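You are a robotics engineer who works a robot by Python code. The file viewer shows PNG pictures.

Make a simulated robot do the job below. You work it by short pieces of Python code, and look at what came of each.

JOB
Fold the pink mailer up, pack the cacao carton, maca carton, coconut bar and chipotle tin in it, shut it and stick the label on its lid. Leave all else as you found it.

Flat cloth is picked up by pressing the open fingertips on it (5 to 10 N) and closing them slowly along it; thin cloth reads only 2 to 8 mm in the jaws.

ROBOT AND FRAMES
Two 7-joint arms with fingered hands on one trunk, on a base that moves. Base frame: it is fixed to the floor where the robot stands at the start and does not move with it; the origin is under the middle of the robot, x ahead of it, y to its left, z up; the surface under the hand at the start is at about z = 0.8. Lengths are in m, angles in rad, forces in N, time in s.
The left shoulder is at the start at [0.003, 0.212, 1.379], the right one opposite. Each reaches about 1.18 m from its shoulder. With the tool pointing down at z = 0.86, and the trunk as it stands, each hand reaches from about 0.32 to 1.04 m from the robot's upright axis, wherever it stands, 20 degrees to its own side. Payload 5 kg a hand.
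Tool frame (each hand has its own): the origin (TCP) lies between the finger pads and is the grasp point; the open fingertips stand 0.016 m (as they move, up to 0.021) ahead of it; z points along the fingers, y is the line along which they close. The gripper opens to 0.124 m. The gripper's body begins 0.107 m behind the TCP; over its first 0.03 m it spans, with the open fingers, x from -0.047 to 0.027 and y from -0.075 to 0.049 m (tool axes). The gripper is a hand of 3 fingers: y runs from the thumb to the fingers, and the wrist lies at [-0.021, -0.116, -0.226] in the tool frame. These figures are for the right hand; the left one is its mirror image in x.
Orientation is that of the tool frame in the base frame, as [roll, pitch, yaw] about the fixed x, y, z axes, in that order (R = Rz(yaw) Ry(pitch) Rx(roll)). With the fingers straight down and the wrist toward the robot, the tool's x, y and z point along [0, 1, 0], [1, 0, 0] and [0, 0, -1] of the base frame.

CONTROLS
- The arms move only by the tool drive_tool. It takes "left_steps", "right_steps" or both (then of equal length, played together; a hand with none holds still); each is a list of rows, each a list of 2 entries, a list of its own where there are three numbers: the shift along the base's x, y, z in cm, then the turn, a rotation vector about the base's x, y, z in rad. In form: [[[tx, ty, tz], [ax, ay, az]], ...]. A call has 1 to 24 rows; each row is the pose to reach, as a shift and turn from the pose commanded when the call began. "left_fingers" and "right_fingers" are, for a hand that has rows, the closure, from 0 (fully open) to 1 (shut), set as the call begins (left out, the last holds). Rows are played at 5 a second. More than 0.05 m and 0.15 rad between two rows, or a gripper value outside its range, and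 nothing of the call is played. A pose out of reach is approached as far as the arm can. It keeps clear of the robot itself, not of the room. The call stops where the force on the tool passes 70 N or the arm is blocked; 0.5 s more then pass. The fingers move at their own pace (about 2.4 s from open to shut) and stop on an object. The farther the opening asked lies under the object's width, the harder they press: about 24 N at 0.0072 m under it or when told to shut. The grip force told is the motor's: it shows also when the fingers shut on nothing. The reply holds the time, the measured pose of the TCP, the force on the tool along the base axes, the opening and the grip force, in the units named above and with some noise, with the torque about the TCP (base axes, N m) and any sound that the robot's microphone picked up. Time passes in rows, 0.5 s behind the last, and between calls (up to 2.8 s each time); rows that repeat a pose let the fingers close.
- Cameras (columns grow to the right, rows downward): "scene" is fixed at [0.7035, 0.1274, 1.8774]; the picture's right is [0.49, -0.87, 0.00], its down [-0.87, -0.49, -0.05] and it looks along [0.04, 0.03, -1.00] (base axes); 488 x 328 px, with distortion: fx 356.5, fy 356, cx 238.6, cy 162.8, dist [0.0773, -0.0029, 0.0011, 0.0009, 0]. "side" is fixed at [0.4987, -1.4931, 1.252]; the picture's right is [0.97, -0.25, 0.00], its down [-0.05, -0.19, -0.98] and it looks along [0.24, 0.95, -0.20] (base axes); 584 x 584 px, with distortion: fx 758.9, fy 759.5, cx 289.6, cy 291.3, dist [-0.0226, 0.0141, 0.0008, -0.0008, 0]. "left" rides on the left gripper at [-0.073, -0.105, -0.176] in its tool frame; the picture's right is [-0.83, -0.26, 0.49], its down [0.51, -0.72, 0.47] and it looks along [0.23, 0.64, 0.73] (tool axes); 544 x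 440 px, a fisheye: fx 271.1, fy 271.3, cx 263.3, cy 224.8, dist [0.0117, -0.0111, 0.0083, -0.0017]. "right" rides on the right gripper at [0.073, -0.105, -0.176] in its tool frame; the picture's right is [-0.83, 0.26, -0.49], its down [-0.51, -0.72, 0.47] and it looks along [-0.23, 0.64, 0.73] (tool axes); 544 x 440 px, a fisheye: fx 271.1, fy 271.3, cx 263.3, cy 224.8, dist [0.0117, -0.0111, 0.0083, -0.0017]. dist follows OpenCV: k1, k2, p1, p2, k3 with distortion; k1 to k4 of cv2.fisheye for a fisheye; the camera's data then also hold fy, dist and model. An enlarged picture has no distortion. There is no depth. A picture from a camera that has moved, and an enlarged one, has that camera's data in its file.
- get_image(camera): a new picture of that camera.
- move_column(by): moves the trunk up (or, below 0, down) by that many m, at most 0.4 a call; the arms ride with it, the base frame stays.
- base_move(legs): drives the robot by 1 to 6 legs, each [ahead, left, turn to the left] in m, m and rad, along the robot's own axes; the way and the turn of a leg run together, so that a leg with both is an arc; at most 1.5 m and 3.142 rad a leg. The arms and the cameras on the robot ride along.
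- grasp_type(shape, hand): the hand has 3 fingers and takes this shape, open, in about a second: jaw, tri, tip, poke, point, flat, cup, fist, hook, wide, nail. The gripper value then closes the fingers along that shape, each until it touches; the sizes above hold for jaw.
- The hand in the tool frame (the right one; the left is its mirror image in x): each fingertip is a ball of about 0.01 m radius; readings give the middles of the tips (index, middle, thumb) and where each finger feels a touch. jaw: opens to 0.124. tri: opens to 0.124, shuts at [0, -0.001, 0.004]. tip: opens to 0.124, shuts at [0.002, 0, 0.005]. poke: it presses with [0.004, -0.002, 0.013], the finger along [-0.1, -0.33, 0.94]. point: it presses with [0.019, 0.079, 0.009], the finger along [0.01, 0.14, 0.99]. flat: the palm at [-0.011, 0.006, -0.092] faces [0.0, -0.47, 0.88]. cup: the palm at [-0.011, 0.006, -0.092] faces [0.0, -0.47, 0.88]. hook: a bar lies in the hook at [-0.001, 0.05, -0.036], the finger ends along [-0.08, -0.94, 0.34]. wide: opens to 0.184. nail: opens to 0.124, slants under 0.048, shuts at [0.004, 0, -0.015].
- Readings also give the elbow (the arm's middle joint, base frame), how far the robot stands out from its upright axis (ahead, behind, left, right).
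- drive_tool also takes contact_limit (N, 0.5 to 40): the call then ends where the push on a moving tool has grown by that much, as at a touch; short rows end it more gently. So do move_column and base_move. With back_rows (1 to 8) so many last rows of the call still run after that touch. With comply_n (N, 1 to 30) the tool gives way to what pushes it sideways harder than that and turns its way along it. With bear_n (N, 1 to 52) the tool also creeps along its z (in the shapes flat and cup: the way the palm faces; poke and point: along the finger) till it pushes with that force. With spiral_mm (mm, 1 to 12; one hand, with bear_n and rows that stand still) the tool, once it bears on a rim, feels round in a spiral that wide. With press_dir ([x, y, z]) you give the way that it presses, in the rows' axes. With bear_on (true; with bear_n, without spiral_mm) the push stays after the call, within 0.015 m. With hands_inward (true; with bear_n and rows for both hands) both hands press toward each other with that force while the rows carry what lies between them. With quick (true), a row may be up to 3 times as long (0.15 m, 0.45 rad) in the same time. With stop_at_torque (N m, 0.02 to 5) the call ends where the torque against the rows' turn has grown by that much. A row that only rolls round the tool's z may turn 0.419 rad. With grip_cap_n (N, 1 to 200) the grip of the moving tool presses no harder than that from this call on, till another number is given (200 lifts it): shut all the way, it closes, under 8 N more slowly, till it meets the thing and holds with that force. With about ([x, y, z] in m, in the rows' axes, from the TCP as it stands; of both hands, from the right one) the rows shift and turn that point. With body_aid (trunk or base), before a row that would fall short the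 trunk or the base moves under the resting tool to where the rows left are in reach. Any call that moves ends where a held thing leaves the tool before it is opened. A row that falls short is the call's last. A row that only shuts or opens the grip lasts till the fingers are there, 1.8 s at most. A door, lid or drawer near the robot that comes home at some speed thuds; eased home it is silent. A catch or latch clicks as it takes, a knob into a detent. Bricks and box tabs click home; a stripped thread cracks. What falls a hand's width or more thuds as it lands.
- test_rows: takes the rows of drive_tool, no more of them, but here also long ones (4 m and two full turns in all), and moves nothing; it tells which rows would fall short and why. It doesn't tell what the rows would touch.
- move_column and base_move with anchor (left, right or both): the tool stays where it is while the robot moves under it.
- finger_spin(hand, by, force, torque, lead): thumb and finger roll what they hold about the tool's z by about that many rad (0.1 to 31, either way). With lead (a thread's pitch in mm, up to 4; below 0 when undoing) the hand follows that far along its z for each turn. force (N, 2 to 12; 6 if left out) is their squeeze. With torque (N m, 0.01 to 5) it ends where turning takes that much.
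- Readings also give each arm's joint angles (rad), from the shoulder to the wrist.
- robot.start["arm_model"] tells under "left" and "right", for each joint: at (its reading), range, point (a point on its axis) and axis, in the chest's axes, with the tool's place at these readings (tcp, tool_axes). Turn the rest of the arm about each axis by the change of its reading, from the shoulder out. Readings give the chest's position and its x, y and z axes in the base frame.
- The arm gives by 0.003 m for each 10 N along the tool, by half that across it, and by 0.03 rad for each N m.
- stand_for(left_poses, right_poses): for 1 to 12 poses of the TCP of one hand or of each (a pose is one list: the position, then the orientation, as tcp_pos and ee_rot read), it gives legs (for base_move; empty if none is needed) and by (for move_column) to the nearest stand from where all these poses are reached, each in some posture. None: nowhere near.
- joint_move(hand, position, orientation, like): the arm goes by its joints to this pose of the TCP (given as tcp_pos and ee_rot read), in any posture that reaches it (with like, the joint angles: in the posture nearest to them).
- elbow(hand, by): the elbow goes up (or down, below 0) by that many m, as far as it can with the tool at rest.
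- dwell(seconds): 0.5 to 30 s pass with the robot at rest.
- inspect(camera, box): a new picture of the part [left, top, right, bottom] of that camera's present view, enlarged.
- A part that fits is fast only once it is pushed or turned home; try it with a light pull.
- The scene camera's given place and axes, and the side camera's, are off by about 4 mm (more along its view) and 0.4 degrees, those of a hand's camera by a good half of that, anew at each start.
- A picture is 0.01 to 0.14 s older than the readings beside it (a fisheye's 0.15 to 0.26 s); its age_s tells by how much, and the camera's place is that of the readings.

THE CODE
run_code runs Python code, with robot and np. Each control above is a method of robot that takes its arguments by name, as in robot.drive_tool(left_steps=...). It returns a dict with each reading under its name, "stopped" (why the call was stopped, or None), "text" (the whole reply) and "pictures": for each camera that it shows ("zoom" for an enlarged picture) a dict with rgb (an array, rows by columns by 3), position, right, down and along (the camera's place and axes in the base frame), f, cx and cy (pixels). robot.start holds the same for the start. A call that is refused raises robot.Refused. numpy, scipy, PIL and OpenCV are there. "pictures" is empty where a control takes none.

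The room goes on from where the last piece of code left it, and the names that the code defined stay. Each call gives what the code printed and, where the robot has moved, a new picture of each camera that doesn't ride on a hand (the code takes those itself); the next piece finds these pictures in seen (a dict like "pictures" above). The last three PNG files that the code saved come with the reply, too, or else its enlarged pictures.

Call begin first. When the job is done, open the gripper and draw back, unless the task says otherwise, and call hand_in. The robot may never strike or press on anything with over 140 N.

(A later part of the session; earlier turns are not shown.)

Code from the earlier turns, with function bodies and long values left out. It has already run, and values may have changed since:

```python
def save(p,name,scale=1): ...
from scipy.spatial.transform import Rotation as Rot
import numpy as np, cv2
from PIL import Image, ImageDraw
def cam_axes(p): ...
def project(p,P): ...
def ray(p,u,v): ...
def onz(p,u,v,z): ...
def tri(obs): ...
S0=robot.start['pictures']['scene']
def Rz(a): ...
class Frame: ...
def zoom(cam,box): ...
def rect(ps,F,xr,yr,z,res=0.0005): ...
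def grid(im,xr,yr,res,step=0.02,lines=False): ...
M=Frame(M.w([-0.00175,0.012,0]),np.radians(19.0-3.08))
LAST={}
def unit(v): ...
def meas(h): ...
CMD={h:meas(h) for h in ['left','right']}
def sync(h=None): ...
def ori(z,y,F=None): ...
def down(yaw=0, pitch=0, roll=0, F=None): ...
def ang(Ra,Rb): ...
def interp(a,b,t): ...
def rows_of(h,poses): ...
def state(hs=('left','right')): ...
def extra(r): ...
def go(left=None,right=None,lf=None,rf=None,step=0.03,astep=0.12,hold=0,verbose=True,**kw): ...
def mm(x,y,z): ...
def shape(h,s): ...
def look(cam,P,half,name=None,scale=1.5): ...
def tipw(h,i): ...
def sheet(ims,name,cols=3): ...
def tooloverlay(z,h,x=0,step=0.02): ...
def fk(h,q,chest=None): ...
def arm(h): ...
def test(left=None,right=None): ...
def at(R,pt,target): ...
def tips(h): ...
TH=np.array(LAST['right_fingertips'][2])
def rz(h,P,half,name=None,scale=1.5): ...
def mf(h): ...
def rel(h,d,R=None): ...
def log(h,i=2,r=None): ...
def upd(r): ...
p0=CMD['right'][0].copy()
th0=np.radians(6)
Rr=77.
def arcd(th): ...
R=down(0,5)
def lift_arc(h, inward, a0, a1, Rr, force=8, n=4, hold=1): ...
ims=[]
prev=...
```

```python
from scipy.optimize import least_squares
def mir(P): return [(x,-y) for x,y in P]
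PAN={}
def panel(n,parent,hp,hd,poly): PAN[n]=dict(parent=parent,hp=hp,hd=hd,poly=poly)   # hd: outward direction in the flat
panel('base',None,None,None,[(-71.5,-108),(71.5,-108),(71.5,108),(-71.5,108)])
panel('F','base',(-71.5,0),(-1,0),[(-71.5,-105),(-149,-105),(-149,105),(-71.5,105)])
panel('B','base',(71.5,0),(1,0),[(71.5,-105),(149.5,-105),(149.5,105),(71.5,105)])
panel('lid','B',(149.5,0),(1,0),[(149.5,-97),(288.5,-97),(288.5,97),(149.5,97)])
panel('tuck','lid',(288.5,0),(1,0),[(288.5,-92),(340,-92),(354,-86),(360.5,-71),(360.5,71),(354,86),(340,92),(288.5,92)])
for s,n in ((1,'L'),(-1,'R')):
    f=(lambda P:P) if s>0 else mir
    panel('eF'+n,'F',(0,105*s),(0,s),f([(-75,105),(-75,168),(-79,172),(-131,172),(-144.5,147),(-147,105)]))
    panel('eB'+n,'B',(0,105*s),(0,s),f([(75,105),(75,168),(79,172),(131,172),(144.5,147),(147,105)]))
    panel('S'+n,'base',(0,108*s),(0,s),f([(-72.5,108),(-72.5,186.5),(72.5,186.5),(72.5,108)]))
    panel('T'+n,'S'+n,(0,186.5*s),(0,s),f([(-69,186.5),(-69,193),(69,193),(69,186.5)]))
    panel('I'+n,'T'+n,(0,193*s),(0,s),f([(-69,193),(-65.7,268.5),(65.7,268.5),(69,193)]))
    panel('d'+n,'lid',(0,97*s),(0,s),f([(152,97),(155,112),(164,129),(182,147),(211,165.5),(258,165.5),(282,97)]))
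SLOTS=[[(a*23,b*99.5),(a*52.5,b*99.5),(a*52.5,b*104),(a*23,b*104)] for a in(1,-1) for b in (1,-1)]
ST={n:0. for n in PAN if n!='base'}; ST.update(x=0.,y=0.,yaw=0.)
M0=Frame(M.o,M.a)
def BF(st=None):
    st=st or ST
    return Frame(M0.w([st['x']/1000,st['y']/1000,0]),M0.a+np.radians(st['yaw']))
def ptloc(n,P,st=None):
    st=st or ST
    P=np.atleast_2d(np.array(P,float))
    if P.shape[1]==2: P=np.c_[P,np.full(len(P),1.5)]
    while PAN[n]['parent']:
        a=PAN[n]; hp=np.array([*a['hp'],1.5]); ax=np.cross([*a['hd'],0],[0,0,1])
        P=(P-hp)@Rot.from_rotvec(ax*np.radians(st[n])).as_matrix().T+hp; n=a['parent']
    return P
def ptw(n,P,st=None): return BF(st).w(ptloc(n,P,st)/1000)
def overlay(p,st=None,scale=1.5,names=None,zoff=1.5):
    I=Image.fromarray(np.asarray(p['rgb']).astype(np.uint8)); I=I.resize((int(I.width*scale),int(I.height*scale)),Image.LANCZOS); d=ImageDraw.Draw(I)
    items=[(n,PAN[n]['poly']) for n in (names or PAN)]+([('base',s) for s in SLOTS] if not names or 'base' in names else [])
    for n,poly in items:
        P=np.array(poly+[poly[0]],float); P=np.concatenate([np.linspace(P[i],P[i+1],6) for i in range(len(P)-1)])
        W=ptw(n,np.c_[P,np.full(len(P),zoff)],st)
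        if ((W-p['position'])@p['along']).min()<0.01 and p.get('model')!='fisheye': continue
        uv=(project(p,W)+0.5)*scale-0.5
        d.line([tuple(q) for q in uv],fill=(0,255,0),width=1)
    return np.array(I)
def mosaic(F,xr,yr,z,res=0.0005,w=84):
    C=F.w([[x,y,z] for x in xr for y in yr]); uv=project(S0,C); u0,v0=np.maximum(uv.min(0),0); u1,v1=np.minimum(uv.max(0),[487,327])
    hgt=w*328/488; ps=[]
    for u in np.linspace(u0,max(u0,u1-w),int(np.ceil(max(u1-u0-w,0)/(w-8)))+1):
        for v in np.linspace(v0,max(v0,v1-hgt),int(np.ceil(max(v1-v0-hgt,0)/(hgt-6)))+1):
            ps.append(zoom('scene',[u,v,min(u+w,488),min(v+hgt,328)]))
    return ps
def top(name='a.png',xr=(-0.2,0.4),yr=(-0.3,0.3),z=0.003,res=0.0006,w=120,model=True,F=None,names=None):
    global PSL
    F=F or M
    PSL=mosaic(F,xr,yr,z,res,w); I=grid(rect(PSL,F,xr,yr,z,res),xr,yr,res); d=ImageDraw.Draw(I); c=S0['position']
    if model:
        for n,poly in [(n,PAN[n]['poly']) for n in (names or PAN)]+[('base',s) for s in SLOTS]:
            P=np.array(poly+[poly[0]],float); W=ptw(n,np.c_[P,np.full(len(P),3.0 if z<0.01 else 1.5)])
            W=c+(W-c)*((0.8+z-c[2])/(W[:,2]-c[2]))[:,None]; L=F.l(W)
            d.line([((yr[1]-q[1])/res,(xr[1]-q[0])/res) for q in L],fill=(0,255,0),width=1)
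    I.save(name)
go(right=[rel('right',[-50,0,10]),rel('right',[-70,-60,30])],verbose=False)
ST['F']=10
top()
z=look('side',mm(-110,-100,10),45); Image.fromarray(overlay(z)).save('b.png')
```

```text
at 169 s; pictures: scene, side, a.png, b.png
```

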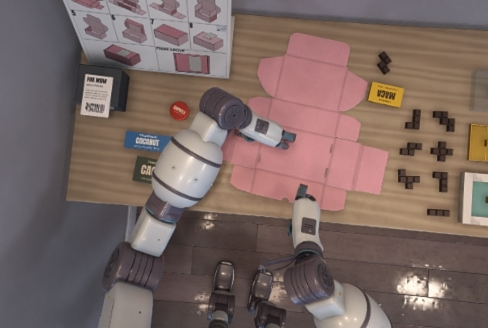

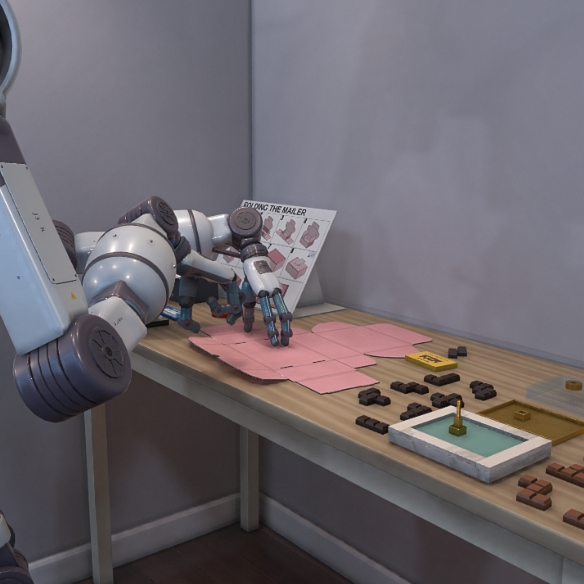

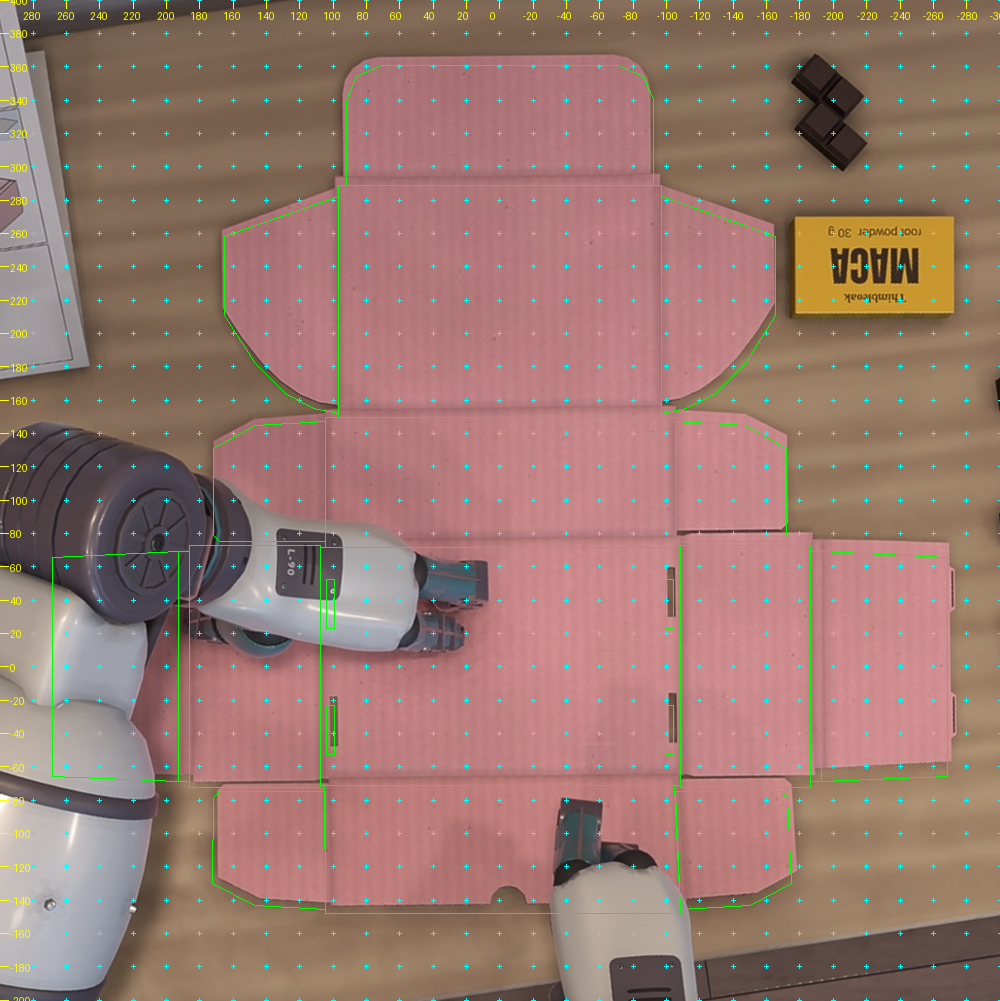

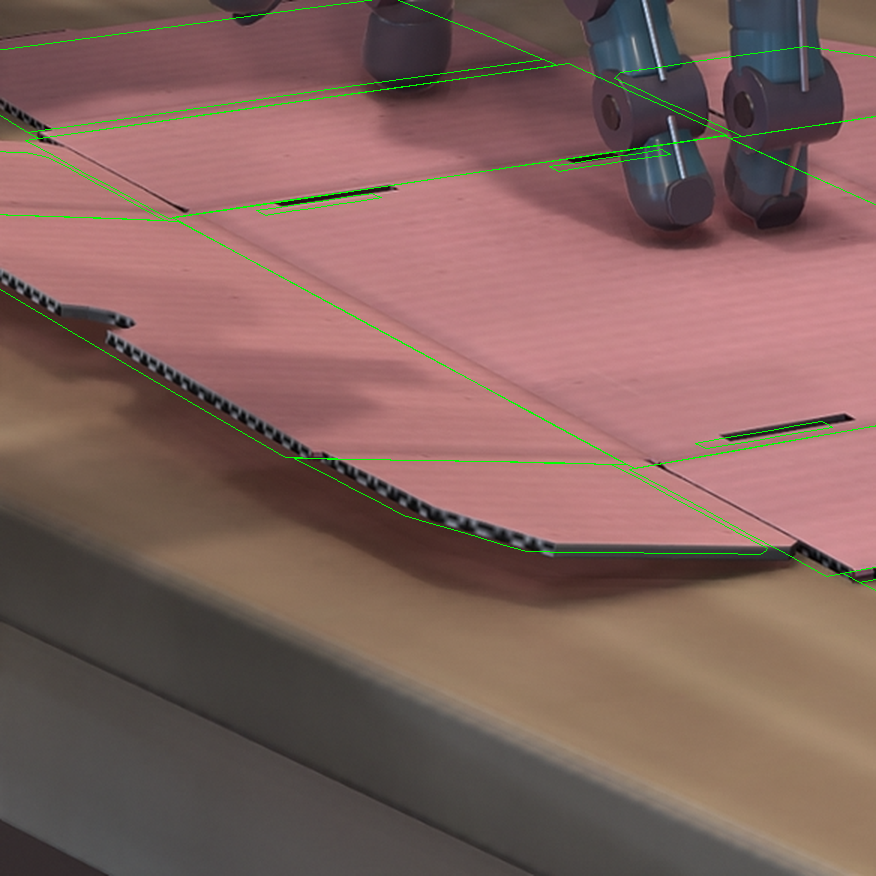

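```python
ST.update(x=6,y=-1.5,yaw=0.5)
def bm(x,y,z): return BF().w(np.array([x,y,z])/1000.)
R=down(0,8)
go(right=(None,None),rf=0.58,hold=3,verbose=False); TH=np.array(LAST['right_fingertips'][2]); print(TH)
go(right=[at(R,TH,bm(-175,-40,50)),at(R,TH,bm(-172,-40,18))],verbose=False)
r=go(right=at(R,TH,bm(-172,-40,7)),step=0.002,contact_limit=2.5,verbose=False); log('right')
r=go(right=rel('right',[22,0,0.3]),step=0.0015,contact_limit=3,verbose=False); log('right')
ims=[look('side',tipw('right',2),30)]; prev=10
for a in [17,25,33,42,52]:
    r=lift_arc('right',[1,0,0],prev,a,80,force=4,hold=2); prev=a; print(a,end=' '); log('right')
    ims.append(look('side',tipw('right',2),30))
    if LAST.get('right_touch') is None: break
sheet(ims,'a.png')
```

```text
[ 0.0027 -0.0378 -0.013 ]
tip [-164.5  -42.8   13.4] cmd-meas [0. 0. 0.] F [ 0.3 -0.6 -0.3] touch None stopped in row 6 (right hand): the force on the tool changed by as much as was asked; the commanded pose now lies on the row's line, as far along as the tool got
tip [-148.2  -42.2   13.9] cmd-meas [0. 0. 0.] F [-2.7 -0.5  1.6] touch [None, None, [0.0023, -0.0285, -0.0096]] stopped in row 14 (right hand): the force on the tool changed by as much as was asked; the commanded pose now lies on the row's line, as far along as the tool got
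17 tip [-145.9  -43.4   23.3] cmd-meas [0. 0. 0.] F [-5.1 -0.5  0.4] touch [None, None, [0.0025, -0.0287, -0.0089]] 
25 tip [-142.8  -42.5   33.1] cmd-meas [0. 0. 0.] F [-5.3 -0.6  0. ] touch [None, None, [0.002, -0.0286, -0.0091]] 
33 tip [-139.   -42.9   42.8] cmd-meas [0. 0. 0.] F [-4.9 -0.3 -0.1] touch [None, None, [0.0016, -0.0297, -0.009]] 
42 tip [-131.9  -43.1   53.6] cmd-meas [0. 0. 0.] F [-6.2 -0.   0.5] touch [None, None, [0.0071, -0.0321, -0.0041]] 
52 tip [-121.   -43.5   63.1] cmd-meas [0. 0. 0.] F [-6.6  0.4  2. ] touch [None, None, [0.0023, -0.0307, -0.0034]]
at 189 s; pictures: scene, side, a.png
```

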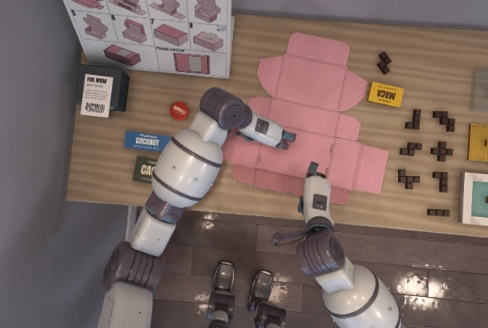

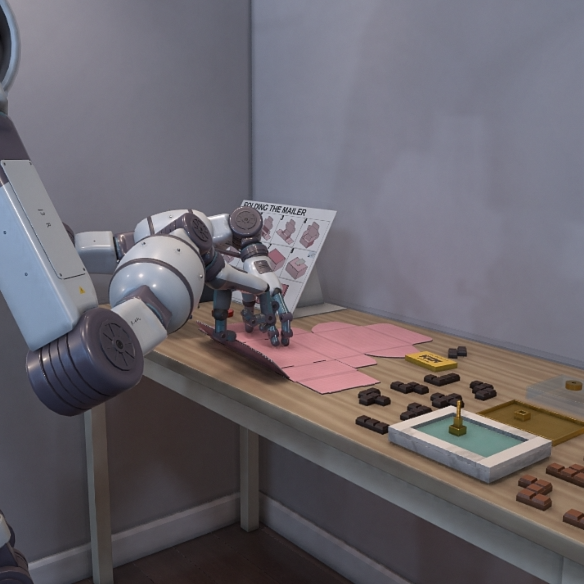

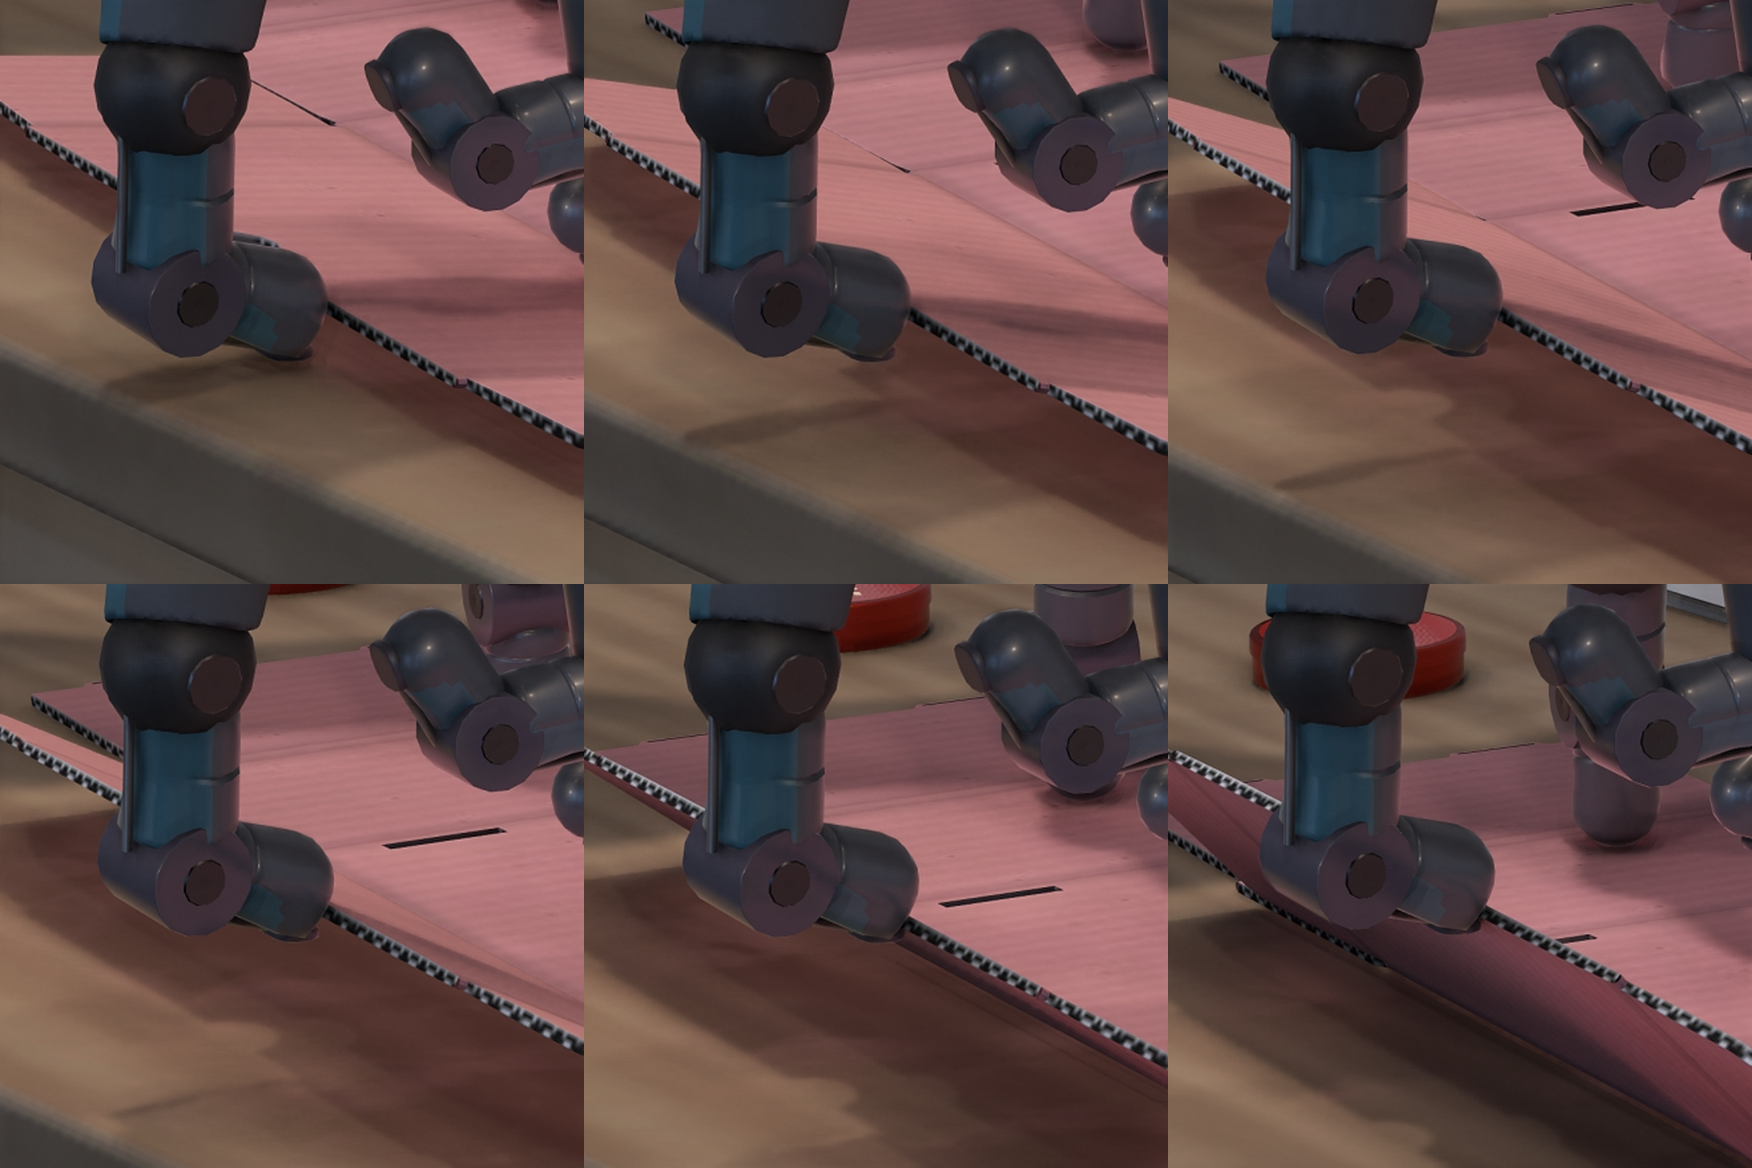

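```python
def wallpt(th,r,y,n=12,sx=-1):
    t=np.radians(th); return bm(sx*(71.5+r*np.cos(t)+n*np.sin(t)),y,1.5+r*np.sin(t)-n*np.cos(t))
go(right=[at(R,TH,bm(-150,-40,50)),at(R,TH,bm(-168,-40,30)),at(R,TH,bm(-168,-40,17))],step=0.006,verbose=False); log('right')
ST['F']=25; ims=[overlay(look('side',bm(-110,-110,25),40),scale=1)]
prev=15
for a in [40,60,80,95,108]:
    w=[at(R,TH,wallpt(t,67,-40)) for t in np.linspace(prev,a,6)[1:]]; prev=a
    go(right=w,hold=3,step=0.008,verbose=False); print(a,end=' '); log('right')
    ST['F']=a; ims.append(overlay(look('side',bm(-90,-110,35),40),scale=1))
sheet(ims,'a.png')
```

```text
tip [-160.1  -43.    18.2] cmd-meas [ 0.9 -1.  -0.5] F [ 0.6 -0.4  0.2] touch [[0.0067, 0.0335, -0.0004], None, None] 
40 tip [-123.5  -42.    35.9] cmd-meas [ 1.  -1.6 -0.2] F [-0.3 -0.4 -2.2] touch [None, None, [0.0018, -0.03, -0.0198]] 
60 tip [-108.   -42.8   52.2] cmd-meas [ 0.6 -0.6  1.4] F [-1.8 -0.4 -3.2] touch [None, None, [0.0023, -0.0288, -0.0162]] 
80 tip [-88.  -42.   65.9] cmd-meas [ 0.5  0.1 -1. ] F [-2.9  0.3 -2.7] touch [None, None, [0.0031, -0.0273, -0.0143]] 
95 tip [-71.7 -42.   70.3] cmd-meas [ 1.3 -0.8 -0.6] F [-2.6 -0.3 -1.7] touch [None, None, [0.0023, -0.0277, -0.0126]] 
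108 tip [-55.5 -40.6  70.3] cmd-meas [ 0.6 -2.1 -0.8] F [-3.2 -0.1 -0.5] touch [None, None, [-0.0026, -0.0303, -0.0032]]
at 210 s; pictures: scene, side, a.png
```

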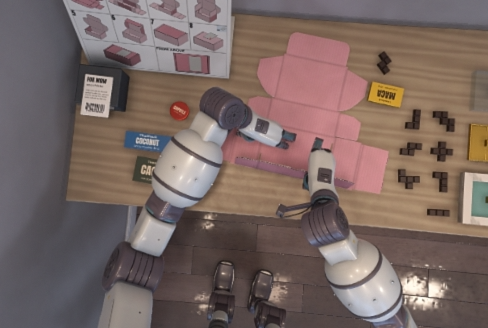

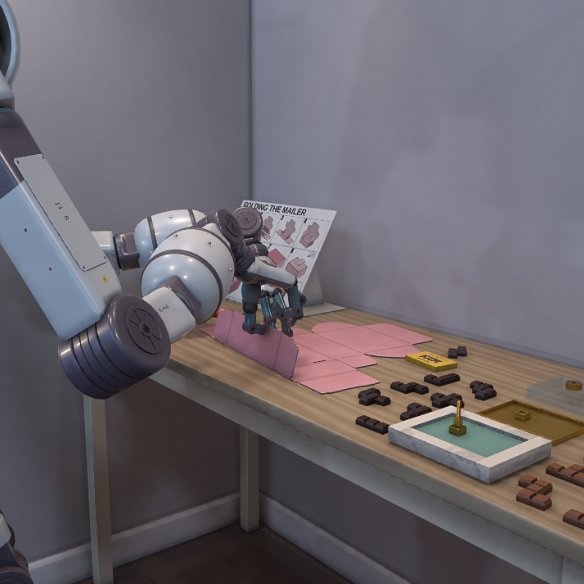

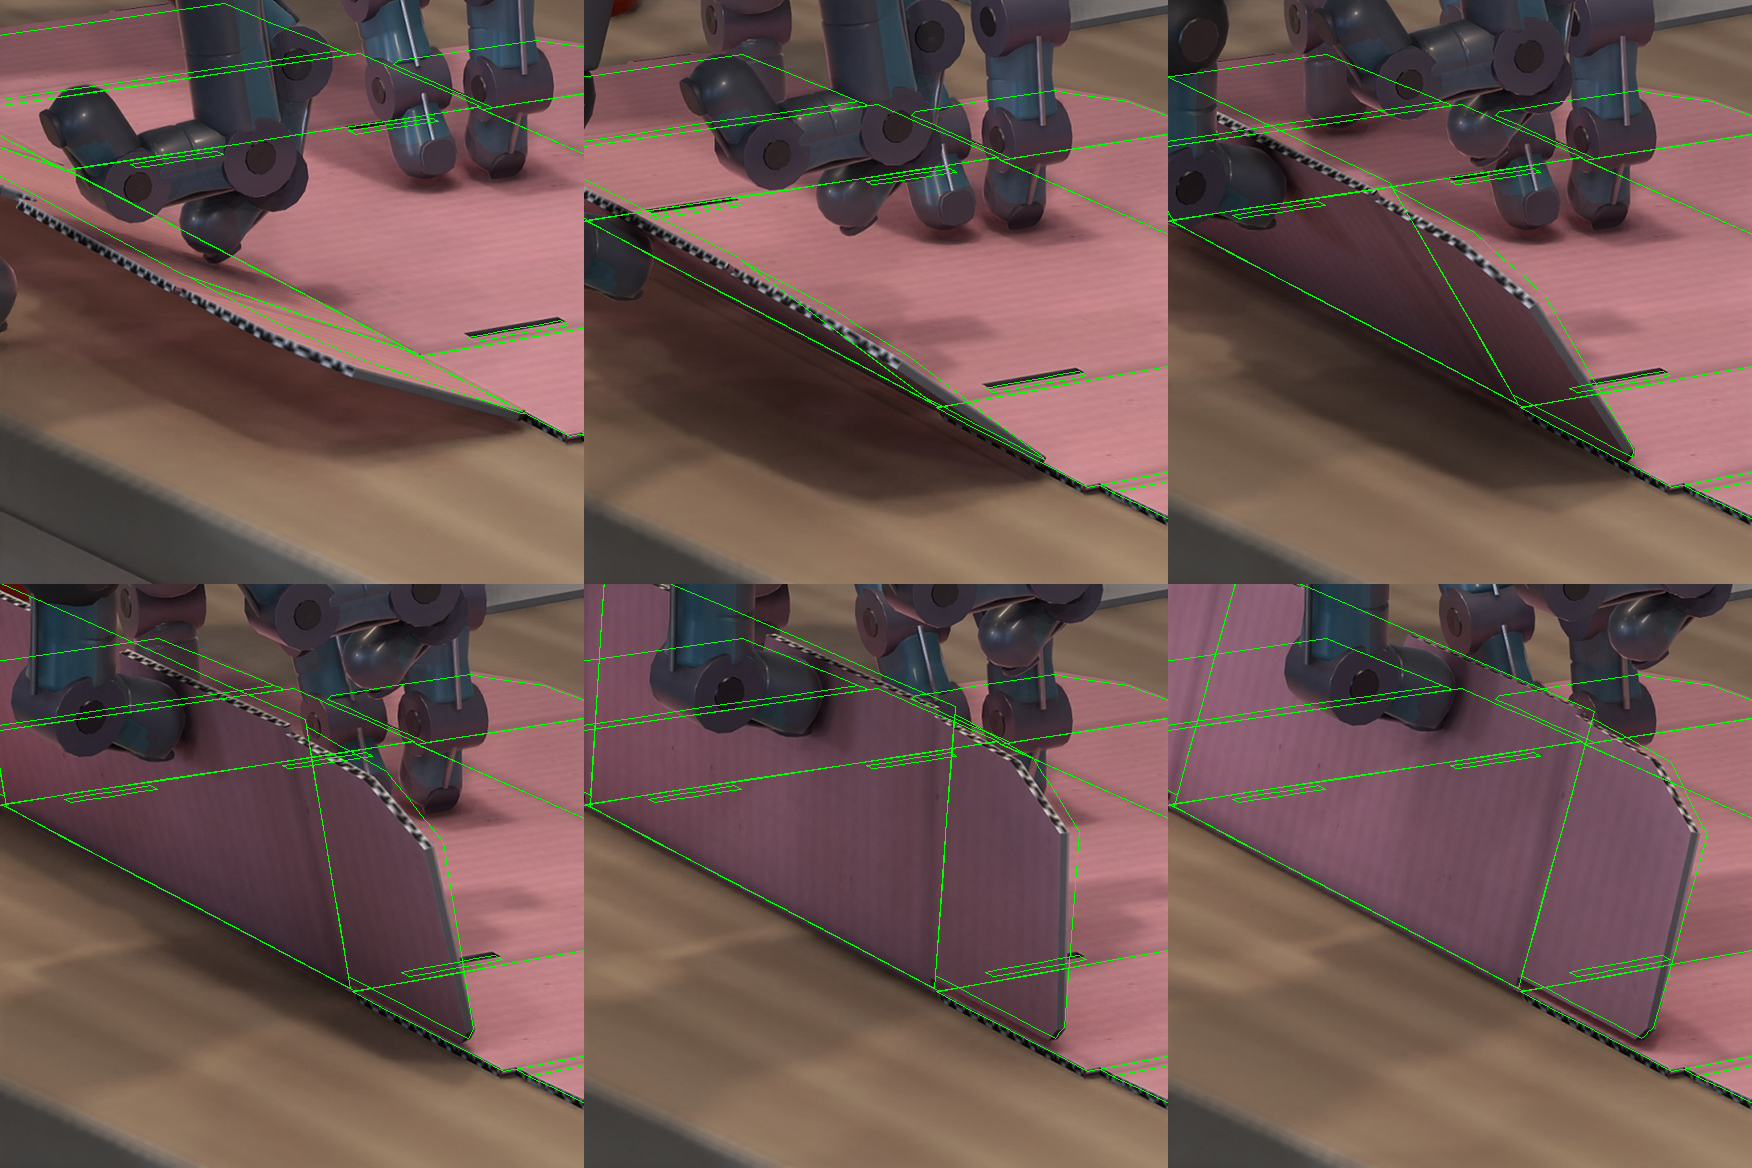

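```python
def overlay(p,st=None,scale=1.5,names=None,zoff=1.5):
    I=cv2.resize(np.asarray(p['rgb']).astype(np.uint8),None,fx=scale,fy=scale,interpolation=cv2.INTER_CUBIC); J=I.copy()
    items=[(n,PAN[n]['poly']) for n in (names or PAN)]+([('base',s) for s in SLOTS] if not names or 'base' in names else [])
    for n,poly in items:
        P=np.array(poly+[poly[0]],float); P=np.concatenate([np.linspace(P[i],P[i+1],6) for i in range(len(P)-1)])
        W=ptw(n,np.c_[P,np.full(len(P),zoff)],st)
        if ((W-p['position'])@p['along']).min()<0.01 and p.get('model')!='fisheye': continue
        uv=np.clip((project(p,W)+0.5)*scale-0.5,-20000,20000)
        cv2.polylines(J,[(uv*16).astype(np.int32)],False,(0,255,0),1,cv2.LINE_AA,4)
    return cv2.addWeighted(I,0.35,J,0.65,0)
def ticks(I,p,n,pt,key,vals,scale=1.5,st=None):
    for v in vals:
        s=dict(st or ST); s[key]=v; u=(project(p,ptw(n,pt,s))[0]+0.5)*scale-0.5
        cv2.circle(I,(int(u[0]*16),int(u[1]*16)),32,(255,255,0),-1,cv2.LINE_AA,4); cv2.putText(I,'%g'%v,(int(u[0])-8,int(u[1])-8),0,0.35,(255,255,0),1,cv2.LINE_AA)
    return I
def sv(I,name): Image.fromarray(I).save(name)
go(right=[at(R,TH,wallpt(t,67,-40,14)) for t in np.linspace(105,65,9)],step=0.008,hold=2,verbose=False); log('right')
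ST['F']=85
z=look('side',bm(-80,-140,40),30); sv(ticks(overlay(z,names=['F','eFR']),z,'eFR',(-131,-172),'F',range(70,105,5)),'a.png')
robot.dwell(seconds=15)
z=look('side',bm(-80,-140,40),30); sv(ticks(overlay(z,names=['F','eFR']),z,'eFR',(-131,-172),'F',range(70,105,5)),'b.png')
```

```text
tip [-104.9  -42.4   57.8] cmd-meas [-0.3 -0.8 -0.9] F [ 0.1  0.2 -0.2] touch None
at 232 s; pictures: scene, side, a.png, b.png
```

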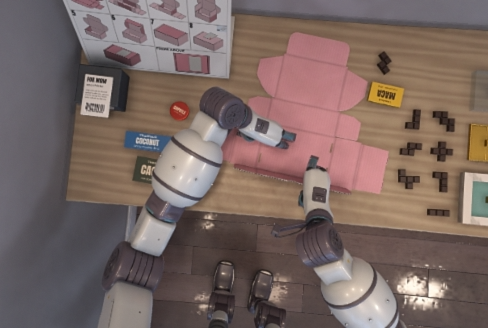

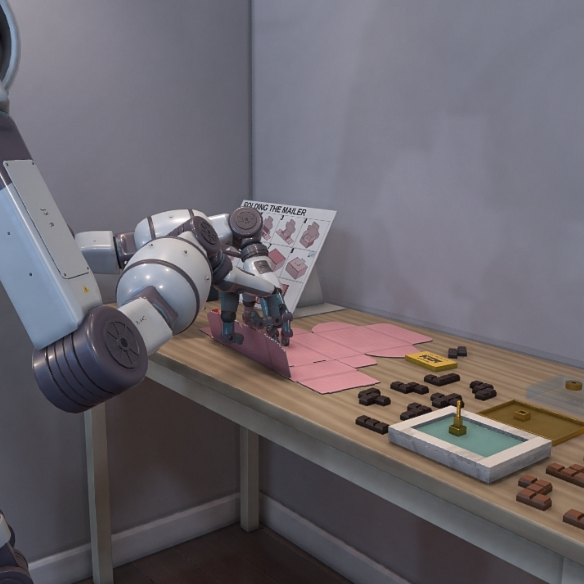

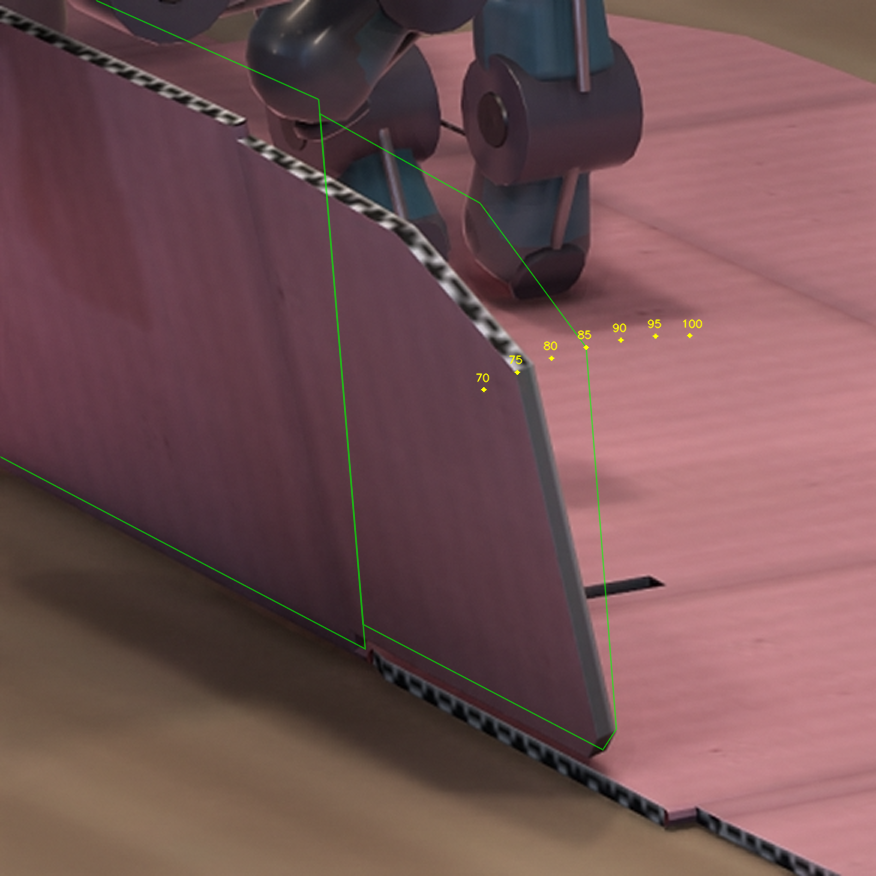

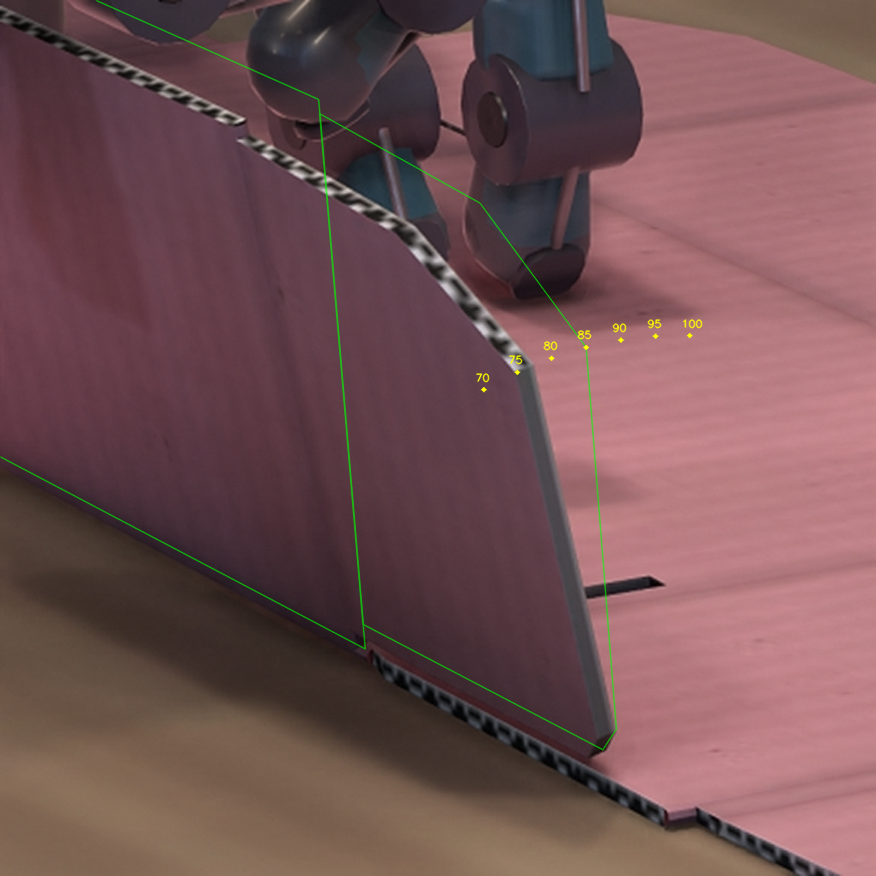

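```python
go(right=[at(R,TH,wallpt(t,64,-40,14)) for t in np.linspace(70,122,14)],step=0.008,hold=3,verbose=False); log('right')
ST['F']=120
z=look('side',bm(-70,-140,40),30); sv(ticks(overlay(z,names=['F','eFR']),z,'eFR',(-131,-172),'F',range(100,135,5)),'a.png')
go(right=[at(R,TH,wallpt(t,64,-40,14)) for t in np.linspace(118,78,9)],step=0.008,hold=2,verbose=False); log('right')
ST['F']=90
z=look('side',bm(-70,-140,40),30); sv(ticks(overlay(z,names=['F','eFR']),z,'eFR',(-131,-172),'F',range(70,105,5)),'b.png')
```

```text
tip [-42.6 -42.3  65.6] cmd-meas [ 0.4 -0.4 -1.8] F [-3.2  0.1  0.8] touch [None, None, [-0.0033, -0.0311, -0.0018]] 
tip [-91.7 -42.8  61.5] cmd-meas [ 0.5 -0.2  0.2] F [-0.3 -0.1  0.2] touch None
at 241 s; pictures: scene, side, a.png, b.png
```

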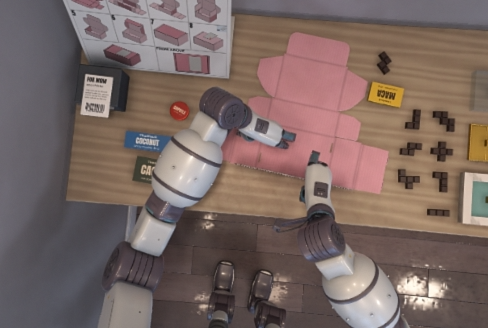

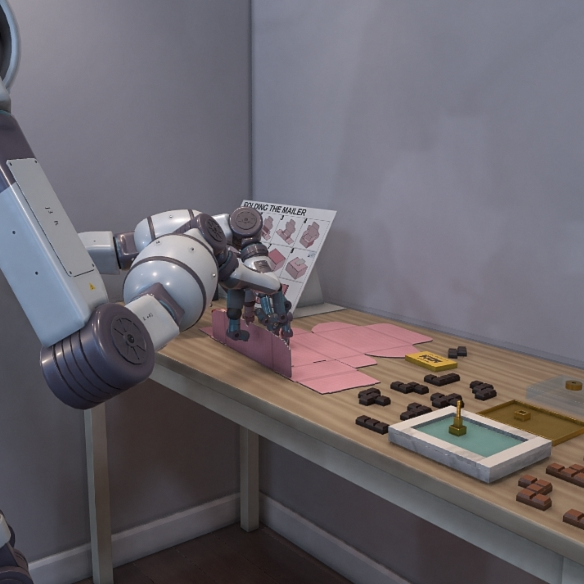

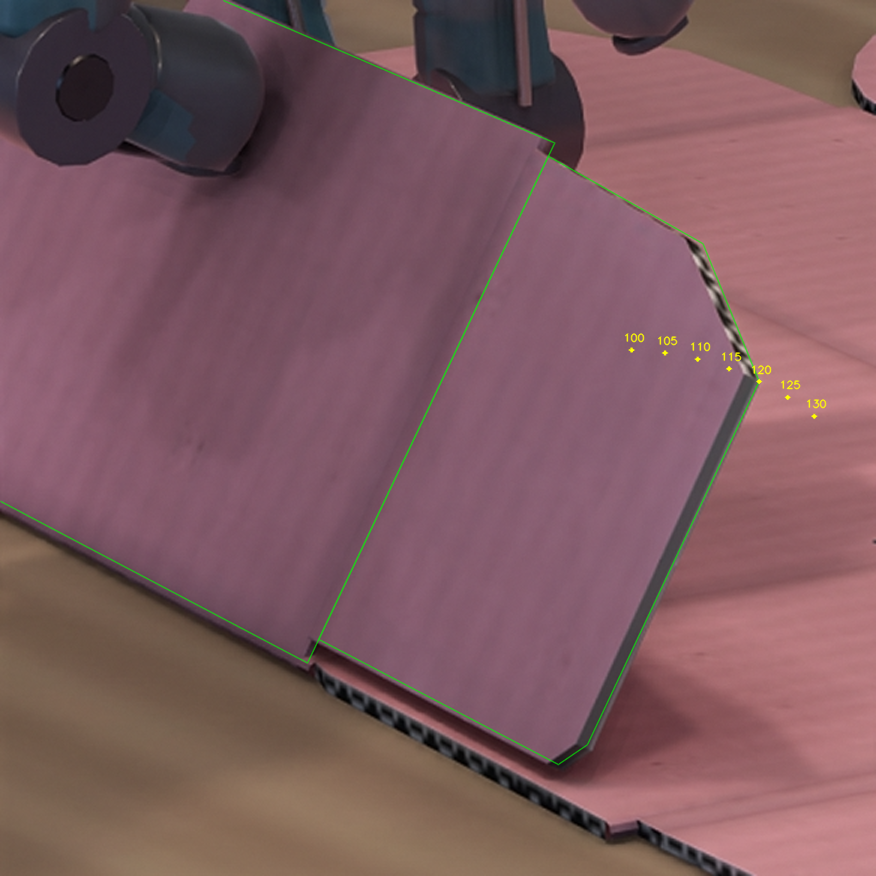

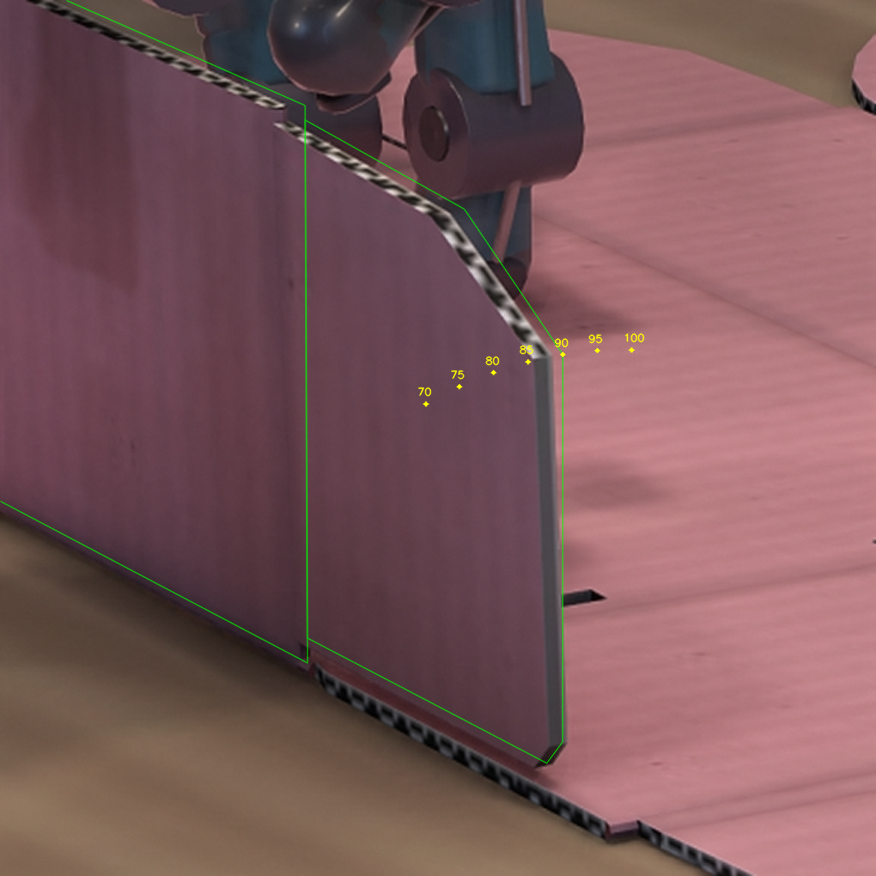

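```python
ST['F']=87.5
# hand skeletons, right hand, tool frame, mm: (y,z) of PIP, DIP, tip
CURL=[(46,-33),(9,-27),(-4,-55)]
SK={
'flat':dict(i=[(16,86,-60),(16,106,-42),(16,118,-29)],m=[(-15,88,-54),(-15,111,-33),(-15,123.5,-16)],t=[(35,5,-85),(47,45,-70),(54,69,-60)]),
'point':dict(i=[(16,64,-50),(18,75,-22),(19,79,0)],m=[(-14,34,-33),(-14,-2,-36),(-14,-7,-66)],t=[(18,-17,-70),(22,15,-45),(24,40,-34)]),
'poke':dict(i=[(8,18,-42),(5,9,-15),(4,5.8,4.9)],m=[(-13,46,-33),(-13,9,-27),(-13,-4,-51)],t=[(8,-52,-62),(14,-19,-32),(19,-1,-43)]),
'fist':dict(i=[(10,40,-35),(10,5,-33),(10,-4,-58)],m=[(-13,40,-33),(-13,4,-30),(-13,-5,-58)],t=[(15,-40,-62),(22,-10,-35),(26,10,-28)]),
'hook':dict(i=[(14,80,-55),(13,66,-25),(13,45,-17)],m=[(-14,83,-48),(-14,71,-15),(-13,51,-8)],t=[(38,0,-85),(54,38,-65),(63,60,-53)]),
'jaw0':dict(i=[(10,56,-48),(9,66,-18),(9,71,4)],m=[(-16,55,-40),(-16,68,-14),(-16,72,5)],t=[(2,-56,-62),(0,-66,-22),(0,-72,2)]),
'jaw1':dict(i=[(10,36,-42),(9,22,-12),(8,10,5)],m=[(-16,40,-33),(-16,21,-4),(-16,6,4)],t=[(2,-37,-60),(0,-18,-20),(0,-10,4)]),
'nail.55':dict(i=[(6,70,-52),(3,58,-22),(2,38,-9)],m=[(-13,46,-33),(-13,9,-30),(-13,-4,-57)],t=[(2,-60,-66),(1,-62,-22),(1,-39,-10)]),
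'nail1':dict(i=[(8,48,-42),(7,28,-19),(7,8,-14)],m=[(-13,44,-33),(-13,7,-32),(-13,-5,-62)],t=[(2,-46,-62),(2,-35,-22),(3,-10,-16)]),
'tip0':dict(i=[(6,56,-48),(2,66,-18),(0,71,3)],m=[(-13,46,-33),(-13,9,-30),(-13,-4,-57)],t=[(2,-56,-62),(0,-66,-22),(0,-72,2)]),
'tip1':dict(i=[(8,36,-42),(4,22,-12),(2,9,5)],m=[(-13,46,-33),(-13,9,-30),(-13,-4,-57)],t=[(2,-37,-60),(0,-18,-20),(0,-10,4)]),
}
def blend(a,b,c): return {k:(np.array(SK[a][k])*(1-c)+np.array(SK[b][k])*c).tolist() for k in 'imt'}
def hand_sph(h,sk):
    if isinstance(sk,str): sk=SK[sk]
    out=[]
    def cap(a,b,ra,rb,tag):
        a=np.array(a,float); b=np.array(b,float); n=max(2,int(np.linalg.norm(b-a)/6)+1)
        for t in np.linspace(0,1,n): out.append((a+(b-a)*t,ra+(rb-ra)*t,tag))
    for k,root in (('i',(12,41,-97)),('m',(-16,41,-93))):
        P=[root]+list(sk[k]); cap(P[0],P[1],12,12,k+'1'); cap(P[1],P[2],11.5,11,k+'2'); cap(P[2],P[3],10,9.5,k+'3')
    P=[(5,-38,-107)]+list(sk['t']); cap(P[0],P[1],20,15,'t1'); cap(P[1],P[2],13,12.5,'t2'); cap(P[2],P[3],11,10.3,'t3')
    for x in (-17,7): cap((x-3,-55,-140),(x,25,-105),30,20,'palm')
    cap((-12,-72,-165),(-21,-116,-226),42,60,'wrist'); cap((20,-85,-180),(73,-105,-176),12,18,'cam')
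    C=np.array([o[0] for o in out]); 
    if h=='left': C[:,0]*=-1
    return C,np.array([o[1] for o in out]),[o[2] for o in out]
def hand_w(h,pose,sk):
    C,r,t=hand_sph(h,sk); return pose[0]+C/1000@pose[1].T,r,t
def pdist(n,W,st=None):
    poly=np.array(PAN[n]['poly'],float); O=ptw(n,[(0,0,1.5),(1000,0,1.5),(0,1000,1.5),(0,0,1001.5)],st); A=O[1:]-O[0]
    L=(W-O[0])@A.T*1000; d2=np.full(len(L),1e9); sg=[]
    for i in range(len(poly)):
        a=poly[i]; e=poly[(i+1)%len(poly)]-a; t=np.clip((L[:,:2]-a)@e/(e@e),0,1)
        d2=np.minimum(d2,((L[:,:2]-a-t[:,None]*e)**2).sum(1)); q=L[:,:2]-a; sg.append(e[0]*q[:,1]-e[1]*q[:,0])
    sg=np.array(sg); ins=(sg>=0).all(0)|(sg<=0).all(0); d2[ins]=0
    return np.sqrt(d2+L[:,2]**2)-1.5,L
def clear(h,pose,sk,st=None,thr=8,other=None):
    W,r,t=hand_w(h,pose,sk); res=[]
    for n in PAN:
        d,L=pdist(n,W,st); d=d-r; i=d.argmin()
        if d[i]<thr: res.append('%s:%s %.0f'%(n,t[i],d[i]))
    z=(W[:,2]-0.8)*1000-r; i=z.argmin()
    if z[i]<thr+15: res.append('table:%s %.0f'%(t[i],z[i]))
    if other:
        W2,r2,t2=hand_w(*other); D=np.linalg.norm(W[:,None]-W2[None],axis=2)*1000-r[:,None]-r2[None]; i,j=np.unravel_index(D.argmin(),D.shape)
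        if D[i,j]<30: res.append('HAND %s-%s %.0f'%(t[i],t2[j],D[i,j]))
    return res
def drawhand(I,p,h,pose,sk,scale=1.5):
    W,r,t=hand_w(h,pose,sk); uv=(project(p,W)+0.5)*scale-0.5; dist=(W-p['position'])@p['along']
    for k in range(0,len(W),3): cv2.circle(I,(int(uv[k,0]),int(uv[k,1])),int(r[k]/1000*p['f']/dist[k]*scale),(255,255,0),1,cv2.LINE_AA)
    return I
go(right=[rel('right',[-15,0,20]),rel('right',[-15,0,70])],verbose=False)
go(left=rel('left',[0,0,10]),step=0.005,verbose=False); sync('left')
go(left=rel('left',[0,0,120]),verbose=False)
go(right=[(mm(-20,-230,170),down(30))],rf=0); shape('right','flat'); arm('right')
z=look('side',meas('right')[0]+[0,0,0.1],130); sv(drawhand(overlay(z),z,'right',meas('right'),'flat'),'a.png')
z=look('scene',meas('right')[0]+[0,0,0.1],130); sv(drawhand(overlay(z,scale=2),z,'right',meas('right'),'flat',2),'b.png')
```

```text
right M [ -17.9 -228.   170. ] err [ 2.1  2.  -0. ] 0.005 F [0.7 0.1 0.7] w 0.1132 g 0.0 q [ 0.59  0.86 -0.56  1.97  0.89 -1.19  0.17]
right flat [[0.0153, 0.1163, -0.0252], [-0.0146, 0.1283, -0.0198], [0.0608, 0.0632, -0.055]] 0.0
right elbow [-461. -557.  301.] wrist [-108. -306.  394.]
at 252 s; pictures: scene, side, a.png, b.png
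```

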